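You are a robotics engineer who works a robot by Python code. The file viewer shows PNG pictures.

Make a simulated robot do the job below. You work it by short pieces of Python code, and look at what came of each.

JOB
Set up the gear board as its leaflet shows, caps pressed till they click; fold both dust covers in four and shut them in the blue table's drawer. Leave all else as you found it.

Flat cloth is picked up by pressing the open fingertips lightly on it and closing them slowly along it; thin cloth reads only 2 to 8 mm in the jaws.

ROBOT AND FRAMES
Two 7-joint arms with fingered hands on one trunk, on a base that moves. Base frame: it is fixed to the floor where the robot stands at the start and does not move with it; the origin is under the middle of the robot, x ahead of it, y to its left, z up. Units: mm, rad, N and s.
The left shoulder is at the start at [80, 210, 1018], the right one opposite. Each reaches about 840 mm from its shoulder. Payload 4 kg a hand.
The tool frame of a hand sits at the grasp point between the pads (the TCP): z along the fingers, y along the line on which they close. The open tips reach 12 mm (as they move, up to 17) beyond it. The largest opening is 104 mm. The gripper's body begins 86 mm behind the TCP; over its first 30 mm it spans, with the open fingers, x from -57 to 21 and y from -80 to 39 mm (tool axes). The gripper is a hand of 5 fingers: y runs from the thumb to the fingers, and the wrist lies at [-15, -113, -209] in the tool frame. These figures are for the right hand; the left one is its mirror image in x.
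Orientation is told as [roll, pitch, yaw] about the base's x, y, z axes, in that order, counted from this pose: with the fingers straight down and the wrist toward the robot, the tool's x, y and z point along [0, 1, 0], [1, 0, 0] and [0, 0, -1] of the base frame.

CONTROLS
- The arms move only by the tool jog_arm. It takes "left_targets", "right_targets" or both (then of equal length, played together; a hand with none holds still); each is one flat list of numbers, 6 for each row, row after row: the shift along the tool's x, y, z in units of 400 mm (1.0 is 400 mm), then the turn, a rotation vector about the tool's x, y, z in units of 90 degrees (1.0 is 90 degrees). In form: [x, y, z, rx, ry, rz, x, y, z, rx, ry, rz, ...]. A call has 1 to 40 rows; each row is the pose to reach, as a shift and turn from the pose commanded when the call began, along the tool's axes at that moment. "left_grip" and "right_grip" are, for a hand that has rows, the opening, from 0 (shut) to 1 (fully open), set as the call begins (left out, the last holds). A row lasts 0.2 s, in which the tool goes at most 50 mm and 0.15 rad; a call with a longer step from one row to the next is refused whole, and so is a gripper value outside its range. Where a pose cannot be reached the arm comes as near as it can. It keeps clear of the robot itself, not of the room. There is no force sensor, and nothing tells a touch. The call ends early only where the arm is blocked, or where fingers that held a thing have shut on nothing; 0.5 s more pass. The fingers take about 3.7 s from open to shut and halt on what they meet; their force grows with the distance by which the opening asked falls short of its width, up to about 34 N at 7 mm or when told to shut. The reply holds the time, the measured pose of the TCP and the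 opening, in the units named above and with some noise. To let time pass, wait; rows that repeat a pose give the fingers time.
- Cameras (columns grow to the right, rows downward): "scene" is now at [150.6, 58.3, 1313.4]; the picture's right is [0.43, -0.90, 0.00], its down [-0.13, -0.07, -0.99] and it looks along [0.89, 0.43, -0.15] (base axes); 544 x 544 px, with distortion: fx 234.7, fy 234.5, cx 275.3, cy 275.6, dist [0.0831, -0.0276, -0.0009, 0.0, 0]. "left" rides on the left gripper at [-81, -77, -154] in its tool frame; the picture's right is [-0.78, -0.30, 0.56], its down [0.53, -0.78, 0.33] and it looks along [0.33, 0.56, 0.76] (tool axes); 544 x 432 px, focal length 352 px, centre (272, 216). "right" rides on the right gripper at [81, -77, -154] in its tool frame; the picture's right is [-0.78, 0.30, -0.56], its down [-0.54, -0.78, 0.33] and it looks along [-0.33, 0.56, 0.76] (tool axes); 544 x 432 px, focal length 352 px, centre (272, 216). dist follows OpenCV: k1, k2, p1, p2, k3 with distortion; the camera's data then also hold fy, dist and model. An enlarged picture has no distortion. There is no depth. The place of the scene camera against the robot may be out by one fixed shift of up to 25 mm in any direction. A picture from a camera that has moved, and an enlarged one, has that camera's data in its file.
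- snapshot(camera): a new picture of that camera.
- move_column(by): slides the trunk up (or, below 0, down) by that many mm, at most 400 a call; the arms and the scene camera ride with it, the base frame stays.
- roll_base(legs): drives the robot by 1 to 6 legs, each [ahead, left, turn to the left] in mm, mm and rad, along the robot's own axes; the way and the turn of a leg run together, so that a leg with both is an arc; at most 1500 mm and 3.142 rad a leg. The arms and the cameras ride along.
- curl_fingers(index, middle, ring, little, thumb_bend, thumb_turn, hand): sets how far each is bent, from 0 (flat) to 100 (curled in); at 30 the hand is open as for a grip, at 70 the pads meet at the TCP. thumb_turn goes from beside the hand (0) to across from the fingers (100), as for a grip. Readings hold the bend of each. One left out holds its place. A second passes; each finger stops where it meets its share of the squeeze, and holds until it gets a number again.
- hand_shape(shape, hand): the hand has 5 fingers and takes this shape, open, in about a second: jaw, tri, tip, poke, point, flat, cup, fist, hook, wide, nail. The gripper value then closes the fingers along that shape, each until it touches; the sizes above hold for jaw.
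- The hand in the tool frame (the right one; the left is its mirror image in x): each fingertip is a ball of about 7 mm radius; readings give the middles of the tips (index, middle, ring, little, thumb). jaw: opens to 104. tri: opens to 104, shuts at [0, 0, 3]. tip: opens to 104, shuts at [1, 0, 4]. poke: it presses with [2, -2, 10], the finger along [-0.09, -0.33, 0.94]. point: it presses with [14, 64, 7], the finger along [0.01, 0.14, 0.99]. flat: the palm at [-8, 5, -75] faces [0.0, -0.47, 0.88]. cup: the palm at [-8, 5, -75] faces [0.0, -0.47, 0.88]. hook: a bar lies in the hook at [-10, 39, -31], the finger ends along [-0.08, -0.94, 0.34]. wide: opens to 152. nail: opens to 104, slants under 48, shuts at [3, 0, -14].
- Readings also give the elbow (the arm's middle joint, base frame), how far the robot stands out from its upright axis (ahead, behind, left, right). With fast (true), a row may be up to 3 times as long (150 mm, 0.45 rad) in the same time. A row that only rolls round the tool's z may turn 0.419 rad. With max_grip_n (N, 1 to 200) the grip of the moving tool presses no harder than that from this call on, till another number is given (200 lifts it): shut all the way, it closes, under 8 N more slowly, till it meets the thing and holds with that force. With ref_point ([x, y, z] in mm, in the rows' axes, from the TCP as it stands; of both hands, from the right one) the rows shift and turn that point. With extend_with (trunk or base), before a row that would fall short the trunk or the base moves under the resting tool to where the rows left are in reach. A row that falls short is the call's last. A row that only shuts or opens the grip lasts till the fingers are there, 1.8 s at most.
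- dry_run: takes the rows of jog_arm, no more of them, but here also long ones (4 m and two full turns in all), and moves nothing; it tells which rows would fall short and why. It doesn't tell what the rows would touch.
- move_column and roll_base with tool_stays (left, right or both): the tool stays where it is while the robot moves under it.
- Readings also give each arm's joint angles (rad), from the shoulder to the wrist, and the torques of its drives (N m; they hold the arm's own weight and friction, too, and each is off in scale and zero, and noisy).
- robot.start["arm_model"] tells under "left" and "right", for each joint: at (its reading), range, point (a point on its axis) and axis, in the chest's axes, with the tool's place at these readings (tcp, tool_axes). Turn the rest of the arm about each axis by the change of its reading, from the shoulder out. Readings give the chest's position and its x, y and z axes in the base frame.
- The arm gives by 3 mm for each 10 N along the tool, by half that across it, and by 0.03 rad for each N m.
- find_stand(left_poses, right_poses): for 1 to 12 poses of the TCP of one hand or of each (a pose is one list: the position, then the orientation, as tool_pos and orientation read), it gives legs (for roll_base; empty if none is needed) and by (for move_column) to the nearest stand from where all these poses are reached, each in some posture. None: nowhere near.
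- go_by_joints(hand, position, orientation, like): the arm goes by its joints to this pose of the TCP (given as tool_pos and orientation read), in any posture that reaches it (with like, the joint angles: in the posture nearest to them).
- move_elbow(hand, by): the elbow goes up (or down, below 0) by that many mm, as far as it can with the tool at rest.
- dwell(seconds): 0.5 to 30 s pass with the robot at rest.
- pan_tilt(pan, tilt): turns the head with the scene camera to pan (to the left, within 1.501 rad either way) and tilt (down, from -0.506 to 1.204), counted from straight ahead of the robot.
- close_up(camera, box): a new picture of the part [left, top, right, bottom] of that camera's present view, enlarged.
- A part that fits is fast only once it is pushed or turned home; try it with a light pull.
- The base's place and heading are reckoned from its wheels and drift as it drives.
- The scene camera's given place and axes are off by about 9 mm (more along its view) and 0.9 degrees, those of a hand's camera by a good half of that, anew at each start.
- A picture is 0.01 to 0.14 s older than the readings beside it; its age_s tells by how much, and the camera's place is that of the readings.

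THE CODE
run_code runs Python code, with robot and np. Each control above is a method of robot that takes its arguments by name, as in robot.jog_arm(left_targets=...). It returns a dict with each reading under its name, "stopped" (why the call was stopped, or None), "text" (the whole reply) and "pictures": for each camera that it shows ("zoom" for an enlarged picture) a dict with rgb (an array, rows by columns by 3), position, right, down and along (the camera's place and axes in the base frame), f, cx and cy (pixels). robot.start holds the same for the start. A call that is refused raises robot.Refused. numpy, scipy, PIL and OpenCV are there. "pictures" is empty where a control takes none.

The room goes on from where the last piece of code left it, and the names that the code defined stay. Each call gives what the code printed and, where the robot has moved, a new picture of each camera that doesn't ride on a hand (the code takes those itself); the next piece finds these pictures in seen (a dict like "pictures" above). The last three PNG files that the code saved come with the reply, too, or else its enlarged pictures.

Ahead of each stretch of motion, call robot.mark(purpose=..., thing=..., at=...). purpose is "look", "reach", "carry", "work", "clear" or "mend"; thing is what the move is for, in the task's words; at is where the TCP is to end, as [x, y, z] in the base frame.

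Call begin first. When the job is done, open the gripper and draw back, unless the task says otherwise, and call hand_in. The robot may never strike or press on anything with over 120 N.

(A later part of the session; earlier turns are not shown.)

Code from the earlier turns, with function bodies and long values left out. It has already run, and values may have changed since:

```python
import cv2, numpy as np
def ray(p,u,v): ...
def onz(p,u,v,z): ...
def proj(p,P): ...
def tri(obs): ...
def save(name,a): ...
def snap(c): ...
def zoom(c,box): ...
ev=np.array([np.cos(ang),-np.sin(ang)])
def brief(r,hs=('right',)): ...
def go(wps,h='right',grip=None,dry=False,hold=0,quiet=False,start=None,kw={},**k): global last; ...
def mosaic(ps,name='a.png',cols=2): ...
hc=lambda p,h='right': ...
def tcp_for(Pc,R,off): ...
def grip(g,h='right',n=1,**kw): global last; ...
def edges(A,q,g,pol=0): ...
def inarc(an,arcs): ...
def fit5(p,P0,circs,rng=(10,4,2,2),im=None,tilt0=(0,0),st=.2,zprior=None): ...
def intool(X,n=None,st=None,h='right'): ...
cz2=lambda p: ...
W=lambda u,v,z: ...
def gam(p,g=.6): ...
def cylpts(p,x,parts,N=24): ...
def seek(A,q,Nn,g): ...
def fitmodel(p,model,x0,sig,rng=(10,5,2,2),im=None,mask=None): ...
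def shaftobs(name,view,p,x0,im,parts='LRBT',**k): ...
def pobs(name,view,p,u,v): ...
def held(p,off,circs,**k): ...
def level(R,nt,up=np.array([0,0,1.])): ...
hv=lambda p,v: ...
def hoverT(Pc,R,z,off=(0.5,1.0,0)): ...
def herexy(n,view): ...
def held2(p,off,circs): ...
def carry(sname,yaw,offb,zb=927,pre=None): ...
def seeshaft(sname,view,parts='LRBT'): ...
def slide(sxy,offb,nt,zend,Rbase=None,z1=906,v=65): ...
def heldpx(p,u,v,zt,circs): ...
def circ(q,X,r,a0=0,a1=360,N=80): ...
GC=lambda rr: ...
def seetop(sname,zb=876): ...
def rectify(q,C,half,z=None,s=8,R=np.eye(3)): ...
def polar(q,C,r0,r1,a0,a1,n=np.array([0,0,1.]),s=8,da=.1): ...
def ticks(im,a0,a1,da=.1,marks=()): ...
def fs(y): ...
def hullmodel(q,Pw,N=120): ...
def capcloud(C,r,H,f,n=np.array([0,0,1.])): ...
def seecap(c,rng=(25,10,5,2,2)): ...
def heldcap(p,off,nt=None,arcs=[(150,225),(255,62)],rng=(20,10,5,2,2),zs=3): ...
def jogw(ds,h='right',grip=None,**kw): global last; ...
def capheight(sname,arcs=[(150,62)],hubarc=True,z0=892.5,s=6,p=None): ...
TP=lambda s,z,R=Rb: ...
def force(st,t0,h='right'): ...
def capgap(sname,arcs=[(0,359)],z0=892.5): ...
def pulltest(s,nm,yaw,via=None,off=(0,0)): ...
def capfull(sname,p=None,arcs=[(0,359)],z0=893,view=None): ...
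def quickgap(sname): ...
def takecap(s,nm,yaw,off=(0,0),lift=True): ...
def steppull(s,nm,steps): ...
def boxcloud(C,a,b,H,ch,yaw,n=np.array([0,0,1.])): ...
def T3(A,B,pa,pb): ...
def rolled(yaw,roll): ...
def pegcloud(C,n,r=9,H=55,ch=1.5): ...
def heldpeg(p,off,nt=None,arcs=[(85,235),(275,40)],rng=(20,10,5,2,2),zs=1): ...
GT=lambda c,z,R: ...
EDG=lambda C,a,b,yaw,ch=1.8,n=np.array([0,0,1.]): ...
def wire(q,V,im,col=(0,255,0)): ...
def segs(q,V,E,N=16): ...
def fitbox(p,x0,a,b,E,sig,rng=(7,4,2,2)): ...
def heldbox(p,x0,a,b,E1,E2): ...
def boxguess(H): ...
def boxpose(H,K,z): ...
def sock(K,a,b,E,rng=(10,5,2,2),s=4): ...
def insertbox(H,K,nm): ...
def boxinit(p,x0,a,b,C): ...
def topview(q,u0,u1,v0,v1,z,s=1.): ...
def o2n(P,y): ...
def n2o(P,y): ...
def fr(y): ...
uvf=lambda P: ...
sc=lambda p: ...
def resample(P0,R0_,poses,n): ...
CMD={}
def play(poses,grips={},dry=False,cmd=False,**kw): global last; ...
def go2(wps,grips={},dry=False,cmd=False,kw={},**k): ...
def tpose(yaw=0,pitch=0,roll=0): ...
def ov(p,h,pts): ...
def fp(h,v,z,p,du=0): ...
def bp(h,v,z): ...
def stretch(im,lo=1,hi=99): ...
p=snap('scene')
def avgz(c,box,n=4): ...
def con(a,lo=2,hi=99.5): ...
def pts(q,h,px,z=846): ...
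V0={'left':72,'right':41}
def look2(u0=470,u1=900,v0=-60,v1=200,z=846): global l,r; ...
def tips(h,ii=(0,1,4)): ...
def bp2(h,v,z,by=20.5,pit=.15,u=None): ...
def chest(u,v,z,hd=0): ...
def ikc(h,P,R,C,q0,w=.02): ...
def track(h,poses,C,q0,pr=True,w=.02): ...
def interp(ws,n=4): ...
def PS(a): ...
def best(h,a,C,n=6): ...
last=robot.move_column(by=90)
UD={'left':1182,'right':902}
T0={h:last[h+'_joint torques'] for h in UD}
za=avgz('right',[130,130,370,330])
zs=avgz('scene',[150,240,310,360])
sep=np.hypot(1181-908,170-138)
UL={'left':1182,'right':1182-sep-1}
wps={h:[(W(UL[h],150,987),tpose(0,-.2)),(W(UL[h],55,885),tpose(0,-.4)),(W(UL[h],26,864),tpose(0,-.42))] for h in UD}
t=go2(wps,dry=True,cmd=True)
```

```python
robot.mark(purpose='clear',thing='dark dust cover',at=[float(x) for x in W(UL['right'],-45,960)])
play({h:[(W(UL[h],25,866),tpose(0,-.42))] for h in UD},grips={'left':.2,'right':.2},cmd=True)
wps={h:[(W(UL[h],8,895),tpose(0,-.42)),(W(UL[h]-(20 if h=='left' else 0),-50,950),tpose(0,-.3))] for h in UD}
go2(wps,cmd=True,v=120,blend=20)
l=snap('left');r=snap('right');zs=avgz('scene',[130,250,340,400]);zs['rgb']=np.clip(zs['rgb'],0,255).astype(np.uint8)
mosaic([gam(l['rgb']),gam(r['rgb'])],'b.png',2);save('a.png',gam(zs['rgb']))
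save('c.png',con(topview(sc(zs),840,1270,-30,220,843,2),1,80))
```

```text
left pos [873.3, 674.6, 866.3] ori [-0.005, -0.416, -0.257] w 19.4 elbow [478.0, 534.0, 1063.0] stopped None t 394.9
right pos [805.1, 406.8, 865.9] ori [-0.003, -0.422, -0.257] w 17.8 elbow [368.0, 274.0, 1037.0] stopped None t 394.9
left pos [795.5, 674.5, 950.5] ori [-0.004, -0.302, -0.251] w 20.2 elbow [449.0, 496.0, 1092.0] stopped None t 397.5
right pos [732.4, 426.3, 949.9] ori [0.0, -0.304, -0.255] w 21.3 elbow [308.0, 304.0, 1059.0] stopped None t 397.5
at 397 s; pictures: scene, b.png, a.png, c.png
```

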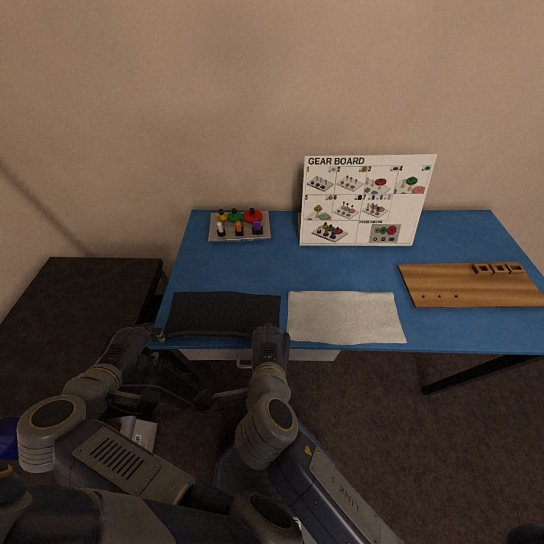

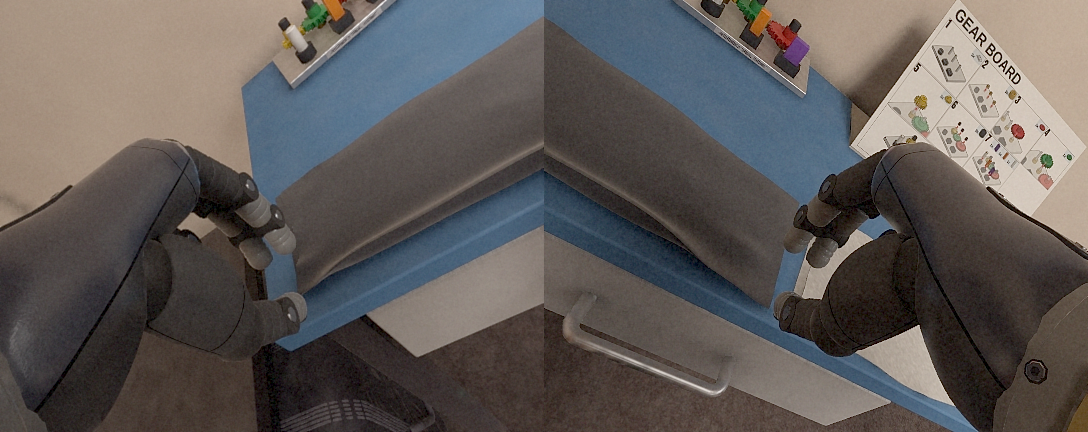

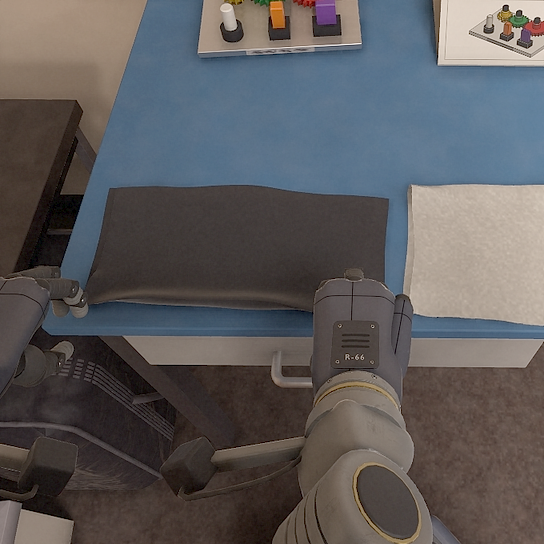

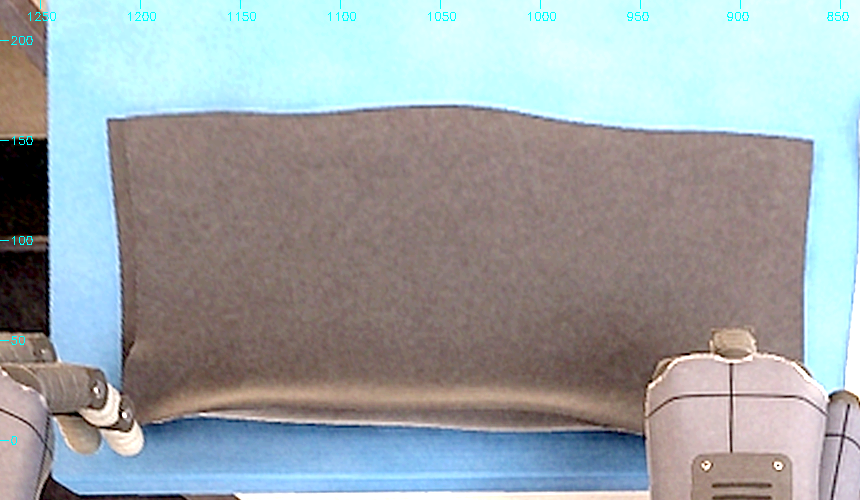

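```python
za=avgz('right',[0,270,230,432]);zb=avgz('right',[20,130,260,330]);zc_=avgz('left',[270,130,500,320]);zd=avgz('scene',[225,335,305,385])
mosaic([gam(np.clip(za['rgb'],0,255)),con(zb['rgb'],1,95),con(zc_['rgb'],1,95),gam(np.clip(zd['rgb'],0,255))],'a.png',2)
print([x['rgb'].shape for x in (za,zb,zc_,zd)])
save('b.png',gam(p['rgb']))
```

```text
[(432, 544, 3), (432, 544, 3), (432, 544, 3), (544, 544, 3)]
at 397 s; pictures: a.png, b.png
```

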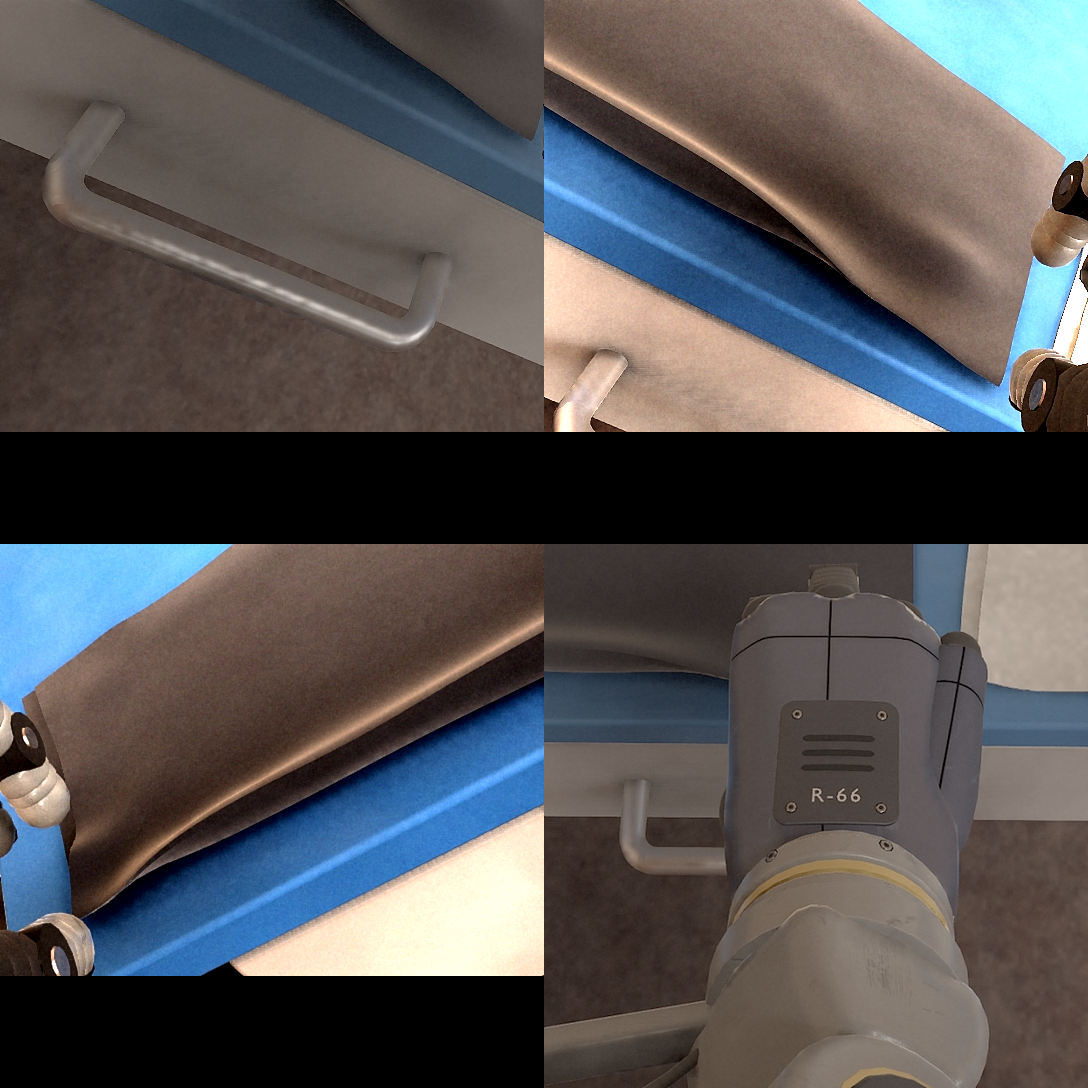

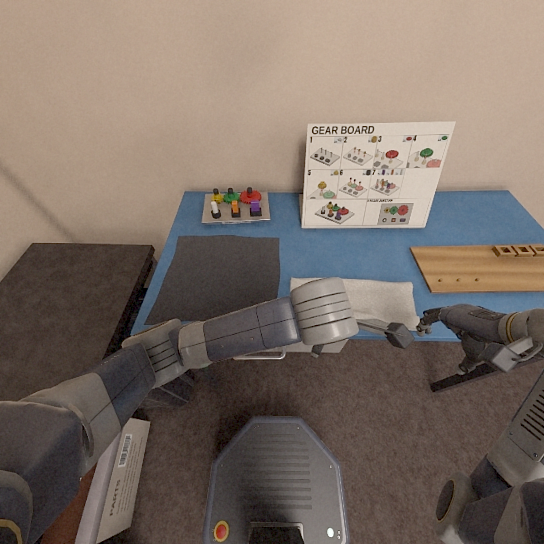

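```python
HZ=hc(za,'right');SD=sc(zd);SS=sc(zs)
def T3(o):
    X,e=tri(o);return np.r_[uvf(X),X[2]].round(1),e
print('post base L',T3([(HZ,108,110),(SD,93,239)]))
print('corner L',T3([(HZ,53,200),(SD,88,315)]))
print('front LL',T3([(hc(l,'left'),417,356),(SS,150,364)]))
print('front LR',T3([(hc(r,'right'),828-544,424),(SS,526,367)]))
for z_ in (775,780,785,790):
    print(z_,[uvf(onz(HZ,a,b,z_)).round(1) for a,b in [(108,110),(53,200),(150,240),(300,303),(412,340),(438,262)]],[uvf(onz(SD,a,b,z_)).round(1) for a,b in [(93,239),(88,315),(170,317)]])
print(uvf(np.array(SD['position'])),SD['position'],uvf(np.array(HZ['position'])),HZ['position'])
zq=avgz('right',[200,340,380,432]);save('a.png',gam(np.clip(zq['rgb'],0,255)))
```

```text
post base L (array([994.9, -18.1, 766.7]), [0.67, 0.67])
corner L (array([992.7, -53. , 769.9]), [0.21, 0.21])
front LL (array([1162.8,  -19.2,  713.8]), [0.15, 0.15])
front LR (array([687.1, -11.4, 705.7]), [2.23, 2.23])
775 [array([995.2, -21.9]), array([992.7, -54.9]), array([961.8, -55. ]), array([908.5, -55.4]), array([865.1, -52.7]), array([864.4, -22.5])] [array([993. , -21.1]), array([991.7, -54.5]), array([955.3, -54.9])]
780 [array([995. , -24.4]), array([992.6, -56.9]), array([962.1, -57. ]), array([909.8, -57.4]), array([867.1, -54.7]), array([866.3, -25. ])] [array([992.2, -22.6]), array([990.9, -55.9]), array([954.8, -56.2])]
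785 [array([994.8, -26.9]), array([992.4, -58.9]), array([962.5, -59. ]), array([911. , -59.4]), array([869. , -56.7]), array([868.3, -27.5])] [array([991.4, -24.2]), array([990.1, -57.2]), array([954.2, -57.5])]
790 [array([994.7, -29.5]), array([992.3, -60.9]), array([962.9, -60.9]), array([912.3, -61.4]), array([871. , -58.8]), array([870.3, -30. ])] [array([990.6, -25.7]), array([989.4, -58.5]), array([953.7, -58.8])]
[ 875.017 -249.399] [ 531.571  446.679 1511.604] [ 984.587 -176.693] [ 629.775  534.13  1080.819]
at 397 s; pictures: a.png
```

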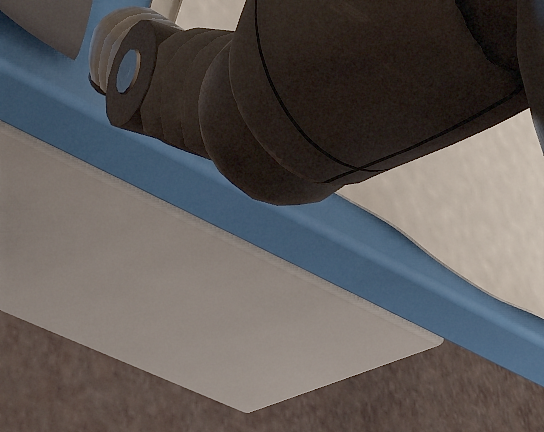

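```python
Q={h:np.array(last[h+'_joint angles']) for h in V0};print(Q)
for bv,cz in ((-560,1240),(-600,1240),(-600,1180)):
  C=chest(868,bv,cz)
  for pit in (-.7,-1.0):
    for h,st in (('right',(906,-50+380+bv,950-1330+cz,0,-.3)),('left',(1162,-50+380+bv,950-1330+cz,0,-.3))):
        ws=[st,(928,-100,800,0,pit),(928,-50,768,0,pit),(928,-190,768,0,pit),(928,-330,768,0,pit)]
        o=track(h,[PS(a) for a in interp(ws)],C,Q[h],False)
        print(bv,cz,pit,h,[(float(round(x[1],1)),x[3].round(0).tolist(),float(round(x[4],2))) for x in o[7::4]])
```

```text
{'left': array([ 1.375, -0.593, -0.271,  2.162,  0.75 , -1.244, -1.3  ]), 'right': array([ 0.298, -0.421, -1.197,  1.871, -1.134, -1.072,  0.967])}
-560 1240 -0.7 right [(0.0, [751.0, -504.0, 956.0], 0.34), (0.0, [634.0, -482.0, 940.0], 0.5), (0.0, [636.0, -473.0, 940.0], 0.19)]
-560 1240 -0.7 left [(0.0, [837.0, -465.0, 1059.0], 0.17), (0.0, [821.0, -545.0, 1095.0], 0.15), (0.0, [824.0, -600.0, 1127.0], 0.03)]
-560 1240 -1.0 right [(0.0, [685.0, -369.0, 963.0], 0.6), (0.0, [657.0, -435.0, 943.0], 0.43), (0.0, [689.0, -444.0, 944.0], 0.0)]
-560 1240 -1.0 left [(0.0, [861.0, -431.0, 1037.0], 0.01), (0.0, [840.0, -506.0, 1057.0], 0.15), (0.0, [844.0, -565.0, 1069.0], 0.14)]
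-600 1240 -0.7 right [(0.0, [769.0, -513.0, 962.0], 0.07), (0.0, [655.0, -541.0, 940.0], 0.45), (0.0, [628.0, -509.0, 941.0], 0.1)]
-600 1240 -0.7 left [(0.0, [849.0, -483.0, 1048.0], 0.05), (0.0, [827.0, -574.0, 1080.0], 0.2), (0.0, [825.0, -634.0, 1119.0], 0.06)]
-600 1240 -1.0 right [(0.0, [703.0, -387.0, 976.0], 0.45), (0.0, [661.0, -457.0, 947.0], 0.5), (0.0, [673.0, -478.0, 943.0], 0.11)]
-600 1240 -1.0 left [(0.0, [890.0, -483.0, 1008.0], 0.0), (0.0, [866.0, -579.0, 1034.0], 0.09), (0.0, [864.0, -643.0, 1066.0], 0.08)]
-600 1180 -0.7 right [(0.0, [773.0, -533.0, 903.0], 0.24), (0.0, [637.0, -529.0, 880.0], 0.51), (0.0, [619.0, -496.0, 883.0], 0.12)]
-600 1180 -0.7 left [(0.0, [859.0, -535.0, 973.0], 0.27), (0.0, [837.0, -629.0, 1033.0], 0.15), (1.5, [911.0, -751.0, 1075.0], 0.0)]
-600 1180 -1.0 right [(0.0, [661.0, -396.0, 907.0], 0.79), (0.0, [637.0, -499.0, 881.0], 0.65), (0.0, [632.0, -595.0, 889.0], 0.48)]
-600 1180 -1.0 left [(0.0, [842.0, -474.0, 999.0], 0.03), (0.0, [821.0, -559.0, 1027.0], 0.18), (0.0, [821.0, -620.0, 1055.0], 0.08)]
at 397 s; pictures: none, as the robot has not moved
```

```python
S0=sc(p)
for nm,px in {'box near edge':[(150,425),(140,470),(125,540)],'base':[(208,500),(347,500),(276,417),(205,540)]}.items():
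    for z_ in ((0,200) if nm!='base' else (200,300)):
        print(nm,z_,[(onz(S0,a,b,z_)[:2].round(0).tolist(),uvf(onz(S0,a,b,z_)).round(0).tolist()) for a,b in px])
st=robot.start['pictures']['scene'];save('a.png',gam(st['rgb']))
print(W(850,-590,0))
```

```text
box near edge 0 [([787.0, 1029.0], [1503.0, -150.0]), ([621.0, 1059.0], [1490.0, -319.0]), ([409.0, 1097.0], [1473.0, -533.0])]
box near edge 200 [([751.0, 947.0], [1415.0, -164.0]), ([608.0, 972.0], [1403.0, -309.0]), ([427.0, 1005.0], [1388.0, -493.0])]
base 200 [([457.0, 723.0], [1123.0, -392.0]), ([334.0, 226.0], [611.0, -384.0]), ([643.0, 418.0], [876.0, -135.0]), ([360.0, 740.0], [1114.0, -490.0])]
base 300 [([463.0, 700.0], [1103.0, -380.0]), ([350.0, 244.0], [632.0, -373.0]), ([634.0, 420.0], [875.0, -144.0]), ([374.0, 715.0], [1095.0, -470.0])]
[195.822 509.192   0.   ]
at 397 s; pictures: a.png
```

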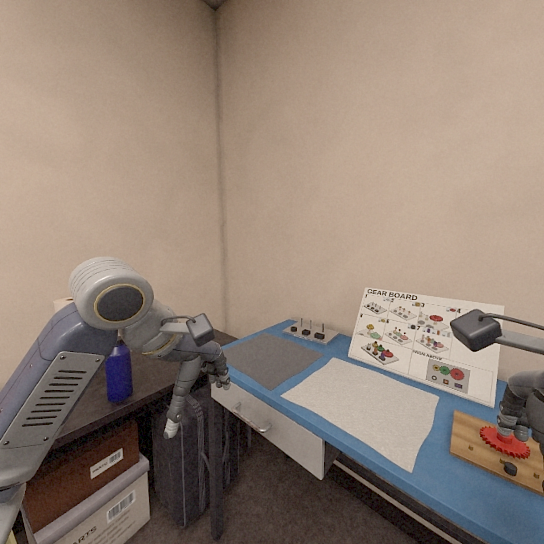

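```python
pts_=np.array([W(870,-860,0),W(1100,-780,0),W(640,-780,0),W(1130,-620,0)])
found=[]
def scan(n,o,d=0):
    if isinstance(o,dict):
        if 'rgb' in o and 'along' in o:
            try:
                dd=(pts_-np.array(o['position']))@np.array(o['along']);uu=proj(o,pts_);H_,W_=o['rgb'].shape[:2]
                ok=(dd>0)&(uu[:,0]>0)&(uu[:,0]<W_)&(uu[:,1]>0)&(uu[:,1]<H_)
                if ok.any(): found.append((n,o,ok,uu))
            except Exception as e: pass
        elif d<3:
            for k,v in list(o.items()): scan(f'{n}[{k}]',v,d+1)
    elif isinstance(o,(list,tuple)) and d<3 and len(o)<50:
        for k,v in enumerate(o): scan(f'{n}[{k}]',v,d+1)
for n,o in list(globals().items()):
    if n not in ('found',) and not n.startswith('_'): scan(n,o)
scan('start',robot.start)
for n,o,ok,uu in found: print(n,ok,np.round(o['position']),np.round(o['along'],2))
ims=[]
for n,o,ok,uu in found[:4]:
    im=gam(np.clip(o['rgb'],0,255)).copy()
    for k in np.where(ok)[0]: cv2.circle(im,tuple(int(x) for x in uu[k]),5,(255,0,0),2)
    ims.append(im)
if ims: mosaic(ims,'a.png',2)
```

```text
S1 [False False False  True] [ 151.  -28. 1262.] [ 0.82 -0.21 -0.52]
V[S1] [False False False  True] [ 151.  -28. 1262.] [ 0.82 -0.21 -0.52]
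S2 [ True  True  True  True] [ 108.   53. 1214.] [ 0.45  0.3  -0.84]
C2 [ True  True  True  True] [ 129.   70. 1199.] [ 0.45  0.31 -0.84]
S4 [False  True  True False] [ 782.  381. 1451.] [ 0.61 -0.25 -0.75]
OB[30][1] [False  True  True False] [ 782.  381. 1451.] [ 0.61 -0.25 -0.75]
OB[31][1] [False  True  True False] [ 782.  381. 1451.] [ 0.61 -0.25 -0.75]
OB[32][1] [False  True  True False] [ 782.  381. 1451.] [ 0.61 -0.25 -0.75]
OB[33][1] [False  True  True False] [ 782.  381. 1451.] [ 0.61 -0.25 -0.75]
OB[34][1] [False  True  True False] [ 782.  381. 1451.] [ 0.61 -0.25 -0.75]
OB[35][1] [False  True  True False] [ 782.  381. 1451.] [ 0.61 -0.25 -0.75]
OB[36][1] [False  True  True False] [ 782.  381. 1451.] [ 0.61 -0.25 -0.75]
at 397 s; pictures: a.png
```

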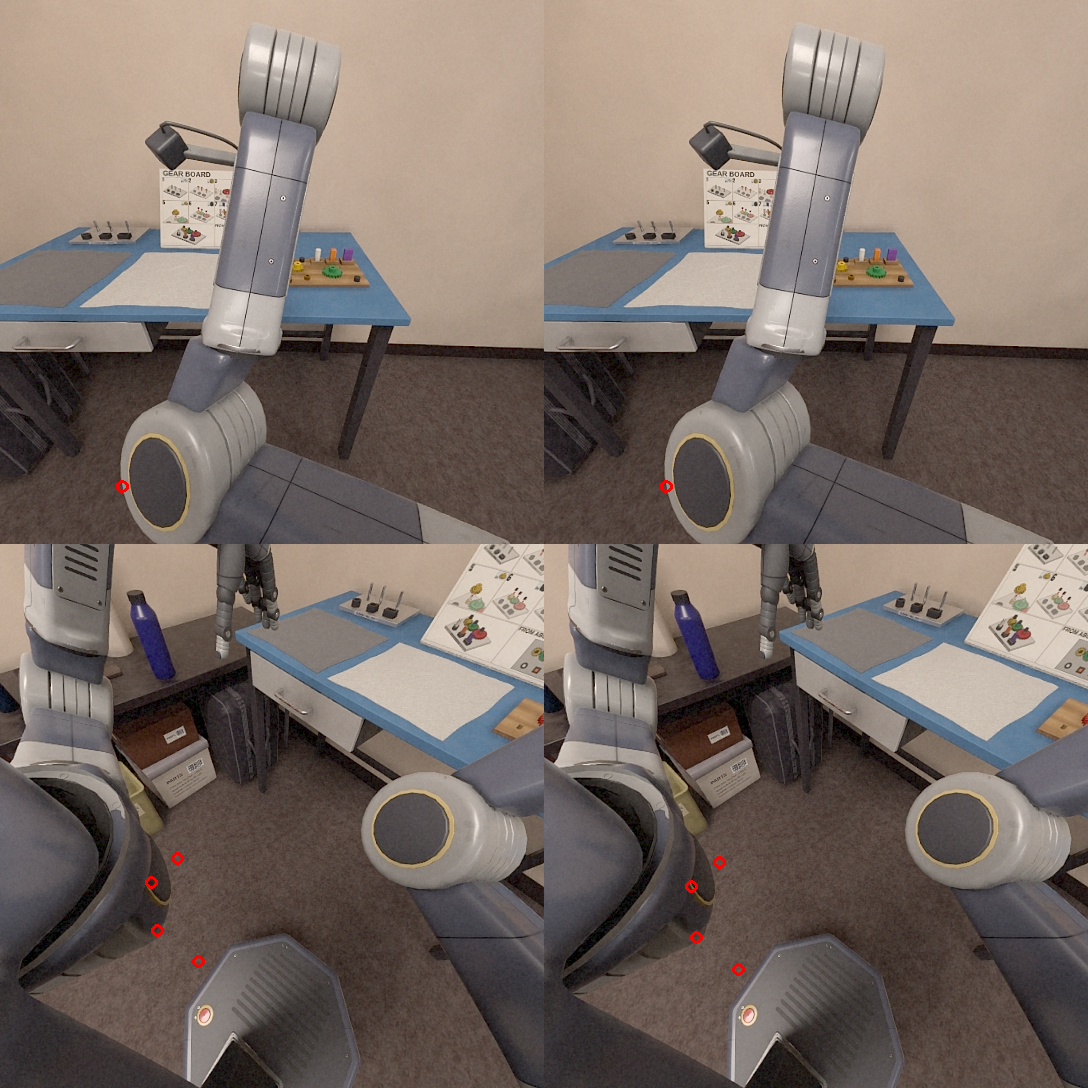

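```python
robot.mark(purpose='reach',thing="blue table's drawer handle",at=[float(x) for x in W(928,-50,763)])
last=robot.roll_base(legs=[[-210,0,0]]);brief(last,('left','right'));print(last['robot x, y, heading'])
last=robot.move_column(by=-90);brief(last,('left','right'))
PIT=-.85;RH=tpose(0,PIT);zt=RH[:,2]
BAR=W(928,-53,768)
wps=[(BAR-zt*55,RH)]
print(go(wps,'right',dry=True))
print(go([(BAR-zt*55,RH),(BAR+zt*8,RH),(BAR+zt*8-np.r_[ev,0]*280,RH)],'right',dry=True,v=200))
```

```text
left pos [591.2, 729.0, 951.0] ori [-0.004, -0.304, -0.25] w 20.2 elbow [238.0, 556.0, 1091.0] stopped None t 400.2
right pos [528.1, 480.9, 950.4] ori [0.0, -0.304, -0.255] w 21.3 elbow [105.0, 358.0, 1060.0] stopped None t 400.2
[199.7, 531.2, -0.256]
left pos [592.4, 729.1, 860.8] ori [-0.005, -0.302, -0.25] w 20.2 elbow [239.0, 556.0, 1001.0] stopped None t 401.8
right pos [529.1, 480.5, 860.6] ori [0.0, -0.304, -0.255] w 21.3 elbow [106.0, 358.0, 970.0] stopped None t 401.8
every row is in reach
right fingertips at the last pose, as now bent (base frame): [[712.0, 463.0, 815.0], [707.0, 446.0, 815.0], [644.0, 446.0, 835.0], [635.0, 437.0, 838.0], [685.0, 461.0, 788.0]]
every row is in reach
right fingertips at the last pose, as now bent (base frame): [[487.0, 523.0, 773.0], [482.0, 505.0, 773.0], [419.0, 505.0, 793.0], [410.0, 496.0, 796.0], [460.0, 520.0, 746.0]]
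at 402 s; pictures: scene
```

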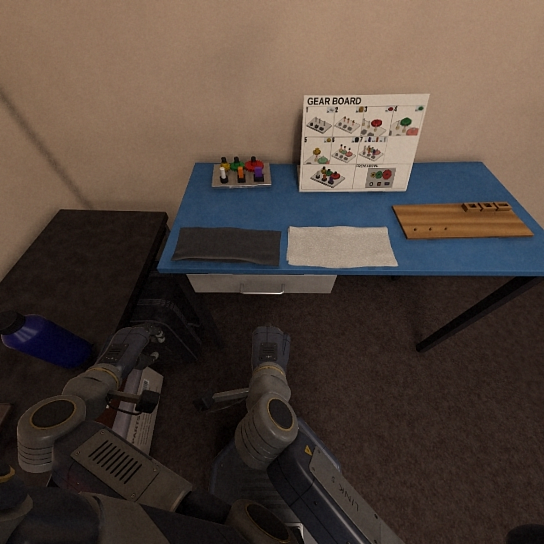

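```python
HEAD=last['robot x, y, heading'][2]
zd2=avgz('scene',[220,260,310,310]);zs2=avgz('scene',[160,210,410,310]);zs2['rgb']=np.clip(zs2['rgb'],0,255).astype(np.uint8)
wps={'right':[(BAR-zt*55,RH)],'left':[(W(1130,-240,950),tpose(-.6,-.1))]}
t=go2(wps,dry=True);print(t)
if t.startswith('every'):
    go2(wps,grips={'right':.3})
    r=avgz('right',[0,0,544,432]);r['rgb']=np.clip(r['rgb'],0,255).astype(np.uint8)
    im=gam(r['rgb']).copy();c=hc(r,'right')
    for P in [W(993,-53,768),W(862,-53,768),W(993,-18,768),W(862,-18,768),W(928,-53,768)]:
        cv2.circle(im,tuple(int(round(x)) for x in proj(c,P)[0]),3,(255,0,0),1)
    im2=gam(np.clip(zd2['rgb'],0,255)).copy()
    for P in [W(993,-53,768),W(862,-53,768),W(993,-18,768),W(862,-18,768)]:
        cv2.circle(im2,tuple(int(round(x)) for x in proj(sc(zd2),P)[0]),3,(255,0,0),1)
    mosaic([im,im2],'a.png',2)
```

```text
every row is in reach
left fingertips at the last pose, as now bent (base frame): [[610.0, 671.0, 947.0], [624.0, 682.0, 947.0], [616.0, 716.0, 1003.0], [623.0, 724.0, 1010.0], [594.0, 703.0, 945.0]]
right fingertips at the last pose, as now bent (base frame): [[712.0, 463.0, 815.0], [707.0, 446.0, 815.0], [644.0, 446.0, 835.0], [635.0, 437.0, 838.0], [685.0, 461.0, 788.0]]
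right pos [695.5, 458.8, 803.3] ori [-0.002, -0.847, -0.255] w 30.8 elbow [308.0, 266.0, 955.0] stopped None t 403.9
left pos [605.4, 690.7, 950.0] ori [-0.002, -0.1, -0.854] w 20.0 elbow [325.0, 720.0, 940.0] stopped None t 403.9
at 404 s; pictures: scene, a.png
```

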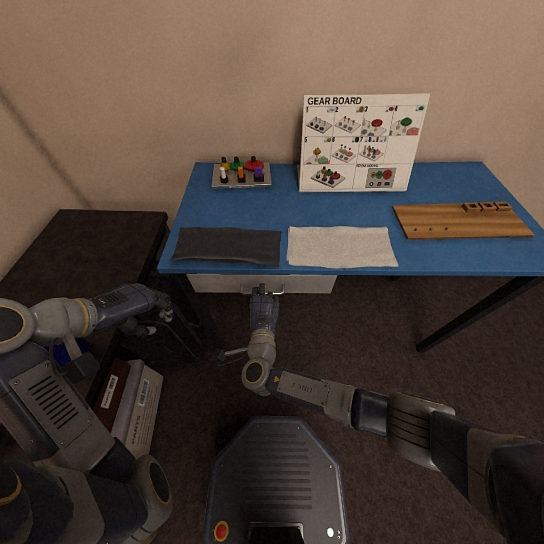

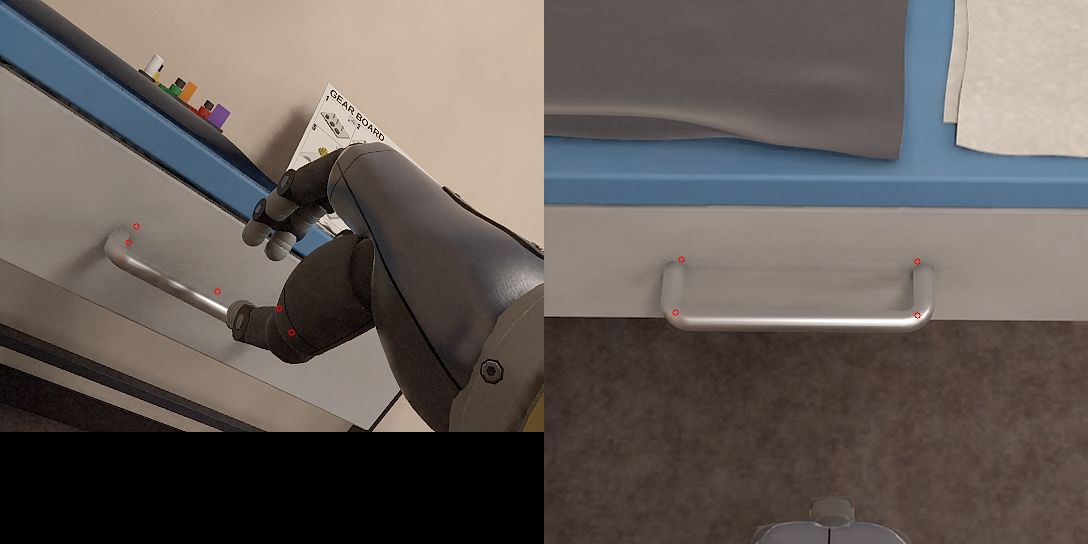

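```python
ze=avgz('right',[90,210,250,335]);save('a.png',gam(np.clip(ze['rgb'],0,255)))
c=hc(r,'right');S2_=sc(zd2)
print('post L',T3([(c,121,237),(S2_,673-544,269)]),T3([(c,121,237),(HZ,108,110)]))
print('corner L',T3([(c,110,252),(S2_,668-544,320)]),T3([(c,110,252),(HZ,53,200)]))
def plane_hit(q,px,qa,pa,pb):
    o,d1=ray(qa,*pa);_,d2=ray(qa,*pb);n=np.cross(d1,d2);o2,d=ray(q,*px);X=o2+d*((o-o2)@n)/(d@n);return np.r_[uvf(X),X[2]].round(1)
for px in [(140,270),(180,291),(215,310)]:
    print(plane_hit(c,px,S2_,(700-544,320.5),(900-544,323)),plane_hit(c,px,HZ,(150,240),(300,303)))
```

```text
post L (array([997.9, -17.2, 755.7]), [1.07, 1.07]) (array([996.3, -10.7, 752.9]), [0.33, 0.33])
corner L (array([998.4, -50.7, 756.2]), [0.12, 0.12]) (array([995.8, -46.4, 754.2]), [2.55, 2.55])
[977.3 -49.9 754.6] [976.8 -46.1 753. ]
[947.9 -50.  754.8] [946.9 -46.4 753.3]
[919.5 -49.7 754.4] [918.3 -46.6 753. ]
at 404 s; pictures: a.png
```

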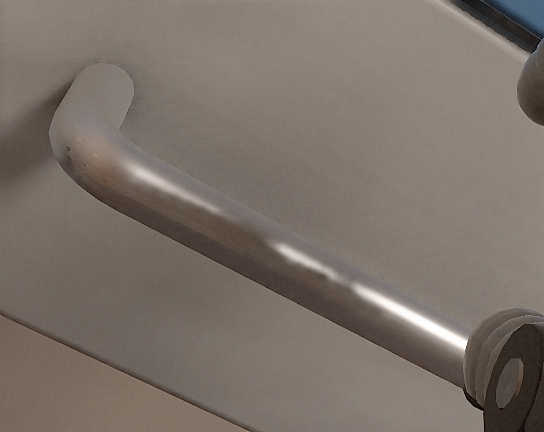

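```python
BAR=W(927,-48.5,754.2);GH=BAR+zt*7
robot.mark(purpose='reach',thing="blue table's drawer handle",at=[float(x) for x in GH])
go2({'right':[(BAR-zt*30,RH),(GH,RH)]},cmd=True,v=90,blend=12)
T0['right']=last['right_joint torques'];print(tips('right'))
r1=snap('right')
play({'right':[CMD['right']]},grips={'right':0},cmd=True,max_grip_n=30)
print(force(last,T0['right'],'right'),tips('right'),last['right_fingertips'])
r2=snap('right');mosaic([gam(r1['rgb']),gam(r2['rgb'])],'a.png',2)
```

```text
right pos [744.4, 445.2, 748.7] ori [-0.002, -0.847, -0.255] w 30.8 elbow [362.0, 294.0, 973.0] stopped None t 405.4
[array([937.4, -25.2, 763. ]), array([918.9, -25. , 763.4]), array([927.7, -56. , 729.4])]
right pos [744.5, 444.8, 747.9] ori [-0.002, -0.843, -0.255] w 1.5 elbow [362.0, 294.0, 973.0] stopped None t 407.1
(array([ 1.865, -0.386, -2.058]), array([-0.7,  0.3, -0. , -0.6,  0.1, -0.1,  0.1])) [array([936.6, -33.5, 752.8]), array([918.7, -33.5, 751.8]), array([927.3, -44.6, 741.6])] [[9.2, 10.0, 3.9], [-8.7, 9.2, 4.5], [-25.6, -7.1, -56.0], [-36.2, -8.1, -62.3], [-0.1, -5.8, 3.0]]
at 407 s; pictures: scene, a.png
```

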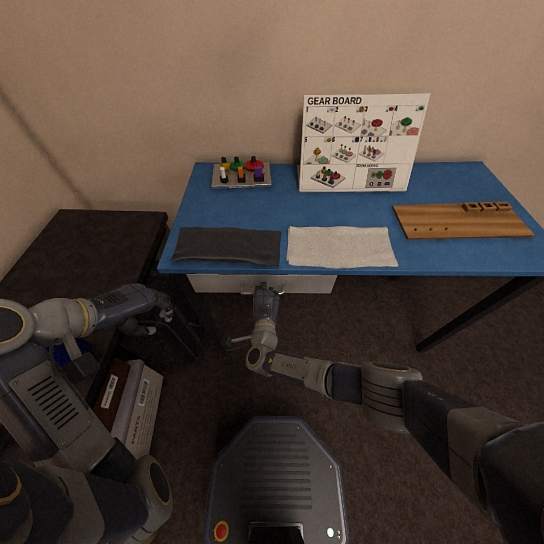

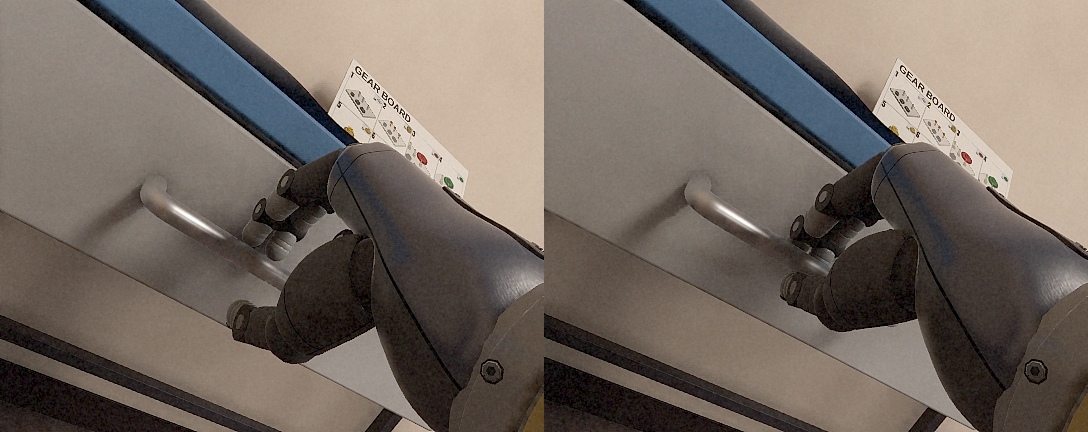

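```python
EV=np.r_[ev,0]
robot.mark(purpose='work',thing="blue table's drawer: pull open",at=[float(x) for x in GH-EV*170])
go2({'right':[(GH-EV*170,RH)]},cmd=True,v=90,acc=200)
print(last['right_fingertips'],last['right_joint torques'])
z=zoom('scene',[150,230,380,400]);r2=snap('right');mosaic([gam(z['rgb']),gam(r2['rgb'])],'a.png',2)
```

```text
right pos [581.5, 485.9, 743.5] ori [-0.005, -0.836, -0.255] w 1.1 elbow [262.0, 282.0, 943.0] stopped None t 410.0
[[8.1, 6.2, 3.5], [-8.8, 2.1, 0.4], [-24.9, -4.1, -66.2], [-36.8, -6.4, -69.5], [0.0, -2.4, 1.0]] [-1.12, 4.83, -0.74, 8.94, -3.42, -1.99, 0.22]
at 410 s; pictures: scene, a.png
```

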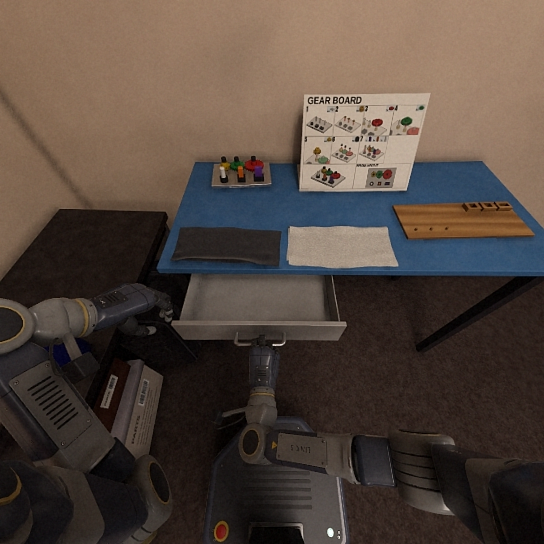

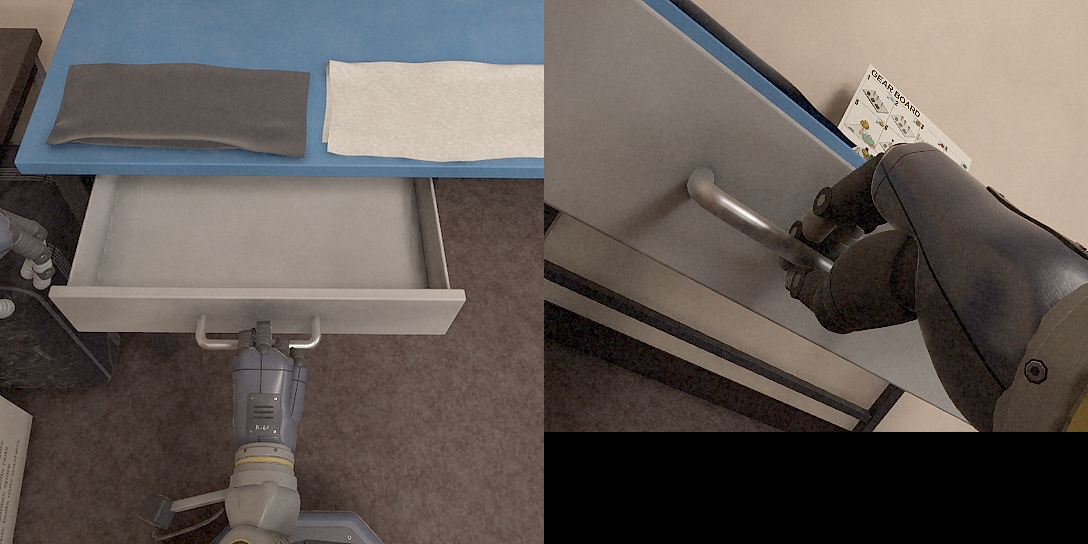

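```python
robot.mark(purpose='work',thing="blue table's drawer: pull open",at=[float(x) for x in GH-EV*265])
def drw(q):
    return None
t0=last['right_joint torques']
go2({'right':[(GH-EV*225+[0,0,-2],RH)]},cmd=True,v=60,acc=200,kw={'max_grip_n':12})
print(uvf(np.array(last['right_tool_pos'])),last['right_fingertips'],last['right_joint torques'],force(last,t0,'right'))
z=zoom('scene',[150,230,380,420]);r2=snap('right');mosaic([gam(z['rgb']),gam(r2['rgb'])],'a.png',2)
```

```text
right pos [528.1, 500.1, 743.9] ori [-0.004, -0.84, -0.257] w 0.0 elbow [243.0, 286.0, 941.0] stopped None t 411.8
[ 925.795 -266.355] [[9.1, 7.0, 3.2], [-9.1, 3.0, 1.4], [-24.9, -4.1, -66.2], [-36.8, -6.4, -69.5], [-1.4, -2.8, 2.5]] [-1.22, 1.97, -1.51, 6.85, -2.23, -0.95, 0.19] (array([ 1.186, -1.044,  6.762]), array([ 0.4, -0.3, -0.2, -0.5, -0.1,  0. ,  0. ]))
at 412 s; pictures: scene, a.png
```

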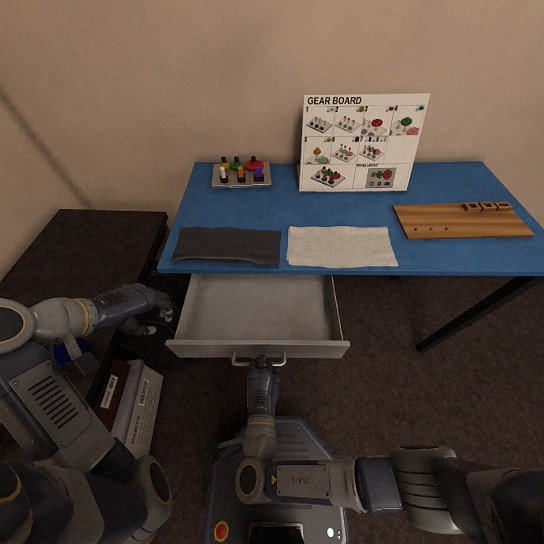

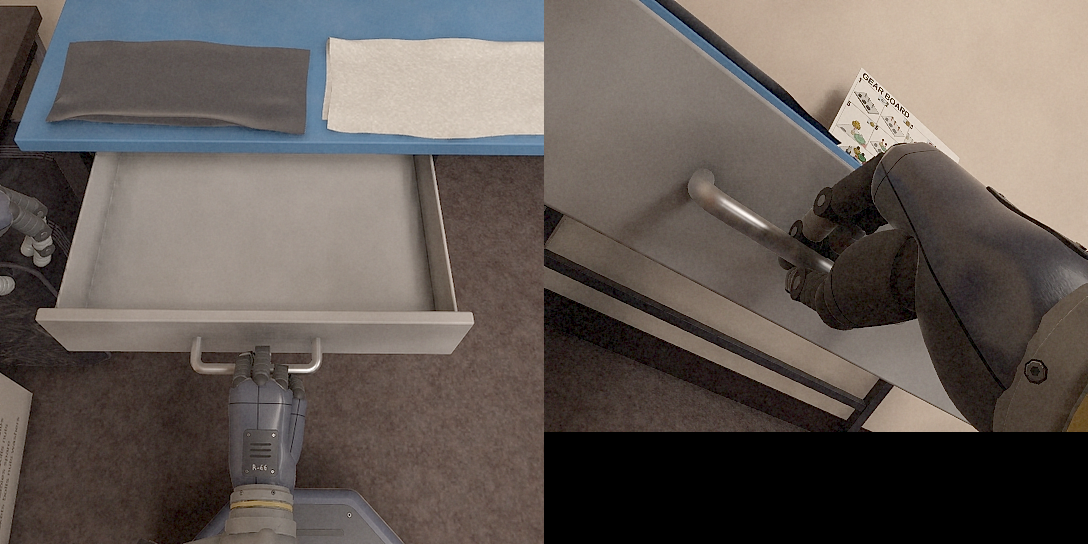

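```python
t0=last['right_joint torques']
go2({'right':[(GH-EV*270+[0,0,-3],RH)]},cmd=True,v=45,acc=200)
print(uvf(np.array(last['right_tool_pos'])),last['right_fingertips'],last['right_joint torques'],force(last,t0,'right'))
z=avgz('scene',[140,240,390,420]);z['rgb']=np.clip(z['rgb'],0,255).astype(np.uint8);save('a.png',cv2.resize(gam(z['rgb']),None,fx=2,fy=2,interpolation=cv2.INTER_CUBIC))
```

```text
right pos [484.9, 511.6, 743.8] ori [-0.003, -0.843, -0.258] w 0.0 elbow [255.0, 292.0, 941.0] stopped None t 413.5
[ 925.919 -311.059] [[8.3, 6.3, 3.7], [-10.3, 2.7, 3.3], [-24.9, -4.1, -66.2], [-36.8, -6.4, -69.5], [0.6, -3.8, 2.4]] [-1.37, 2.13, -1.38, 6.5, -1.9, -0.73, 0.16] (array([-0.92 , -0.024,  1.792]), array([-0.3,  0.2, -0. ,  0. ,  0.1, -0. , -0. ]))
at 414 s; pictures: scene, a.png
```

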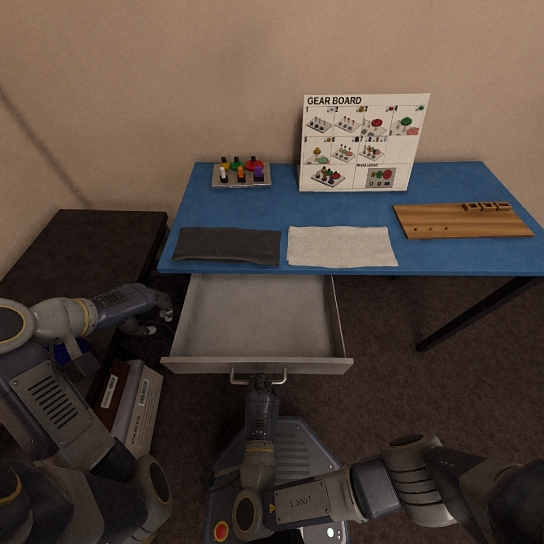

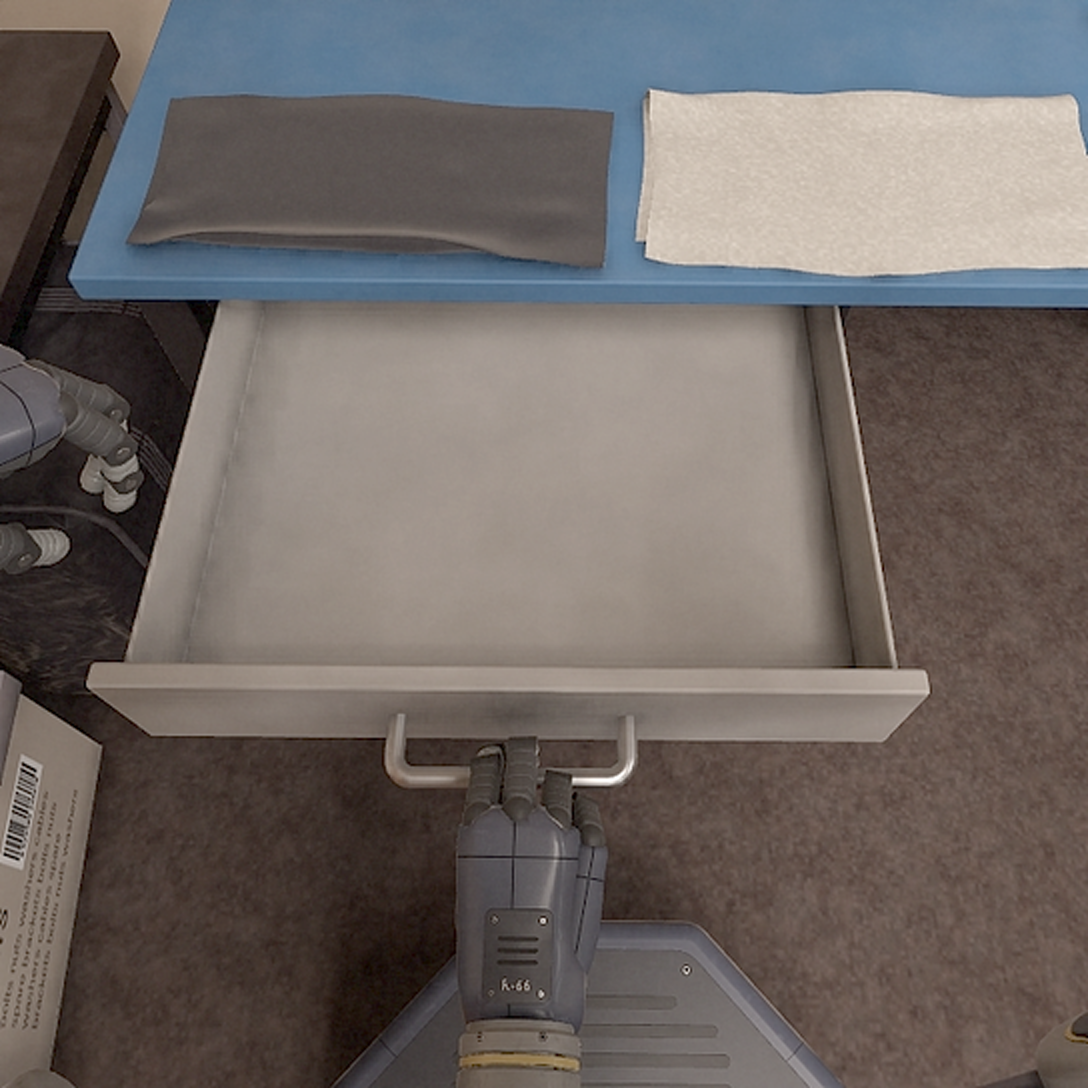

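```python
Z=sc(z)
def o3(a,b,zz): return uvf(onz(Z,a/2,b/2,zz)).round(1)
def onv(q,a,b,v):
    o,d=ray(q,a,b);t=(v-uvf(o)[1])/(d[:2]@ev);X=o+d*t;return np.r_[uvf(X),X[2]].round(1)
for v in (-286,-290): print(v,[onv(Z,a/2,b/2,v) for a,b in [(86,685),(930,692),(146,736),(884,742),(400,718),(628,720)]])
for zz in (800,810): print('rim',zz,[o3(a,b,zz) for a,b in [(222,302),(128,660),(835,308),(892,666),(92,662),(925,670)]])
for zz in (700,710,720): print('floor',zz,[o3(a,b,zz) for a,b in [(264,306),(186,660),(805,308),(856,666)]])
print('table edge',[o3(a,b,839.6) for a,b in [(70,279),(500,285),(1000,289)]],[onv(Z,a/2,b/2,-17) for a,b in [(82,298),(500,303),(1000,307)]])
save('a.png',con(topview(sc(zs2),470,1270,-40,220,843,1.35),1,99))
```

```text
-286 [array([1168.7, -286. ,  806.1]), array([ 686.4, -286. ,  818. ]), array([1174.2, -286. ,  689.6]), array([ 686.4, -286. ,  704.8]), array([ 996.1, -286. ,  745. ]), array([ 854.3, -286. ,  748.7])]
-290 [array([1161.9, -290. ,  820.4]), array([ 690.8, -290. ,  832.1]), array([1167.3, -290. ,  706.6]), array([ 690.8, -290. ,  721.5]), array([ 993.3, -290. ,  760.8]), array([ 854.8, -290. ,  764.4])]
rim 800 [array([1153.1,   -7.5]), array([1151.1, -269.5]), array([702. ,  -6.5]), array([ 700.5, -266.2]), array([1172., -271.]), array([ 681.5, -268.3])]
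rim 810 [array([1148.7,  -14.7]), array([1146.6, -272.5]), array([704.8, -13.7]), array([ 703.3, -269.3]), array([1167.2, -274. ]), array([ 684.6, -271.3])]
floor 700 [array([1161. ,   61.3]), array([1155.6, -238.6]), array([699.5,  65.8]), array([ 696.8, -235.8])]
floor 710 [array([1157. ,   54.1]), array([1151.7, -241.6]), array([702. ,  58.5]), array([ 699.3, -238.8])]
floor 720 [array([1153.1,   46.9]), array([1147.8, -244.7]), array([704.4,  51.3]), array([ 701.8, -241.9])]
table edge [array([1246.7,  -17.8]), array([944.4, -18.7]), array([596.3, -17.3])] [array([1247.7,  -17. ,  816.1]), array([946.2, -17. , 815.9]), array([589.4, -17. , 818. ])]
at 414 s; pictures: a.png
```

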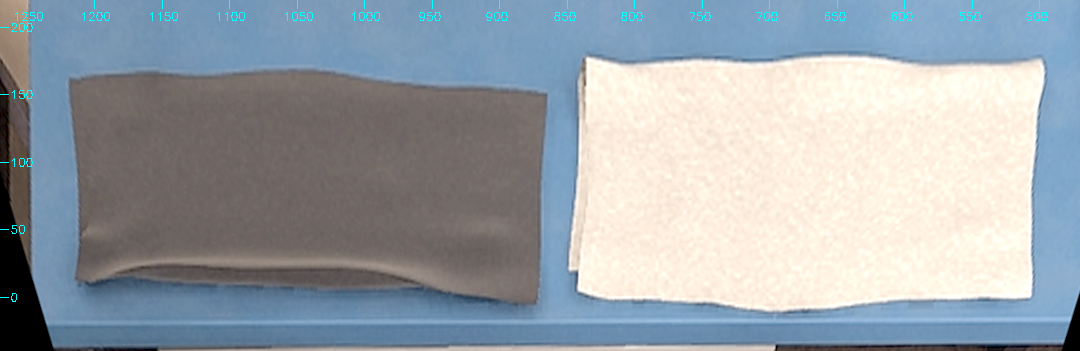

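```python
Pn=CMD['right'][0]
robot.mark(purpose='clear',thing="blue table's drawer handle",at=[float(x) for x in W(770,-300,960)])
wps=[(Pn-zt*38,RH),(W(900,-352,850),tpose(.1,-.6)),(W(770,-300,960),tpose(.8,-.1))]
t=go2({'right':wps},dry=True,cmd=True,blend=20);print(t)
if t.startswith('every'):
    play({'right':[CMD['right']]},grips={'right':.36},cmd=True)
    go2({'right':wps},cmd=True,blend=20)
    print(last['right_joint angles'],last['left_joint angles'],last['stands out'])
```

```text
every row is in reach
right fingertips at the last pose, as now bent (base frame): [[457.0, 368.0, 957.0], [464.0, 351.0, 957.0], [460.0, 331.0, 1025.0], [464.0, 319.0, 1028.0], [454.0, 356.0, 957.0]]
right pos [483.5, 513.4, 745.4] ori [-0.002, -0.845, -0.255] w 37.4 elbow [255.0, 292.0, 941.0] stopped None t 415.2
right pos [456.5, 357.9, 959.2] ori [0.005, -0.101, 0.543] w 37.4 elbow [117.0, 175.0, 993.0] stopped None t 418.4
[-1.23, -0.564, 0.974, 2.494, 0.658, -1.347, -0.154] [1.112, 0.066, -0.454, 2.203, 0.773, -1.871, -0.866] [410.0, 270.0, 400.0, 430.0]
at 418 s; pictures: scene
```

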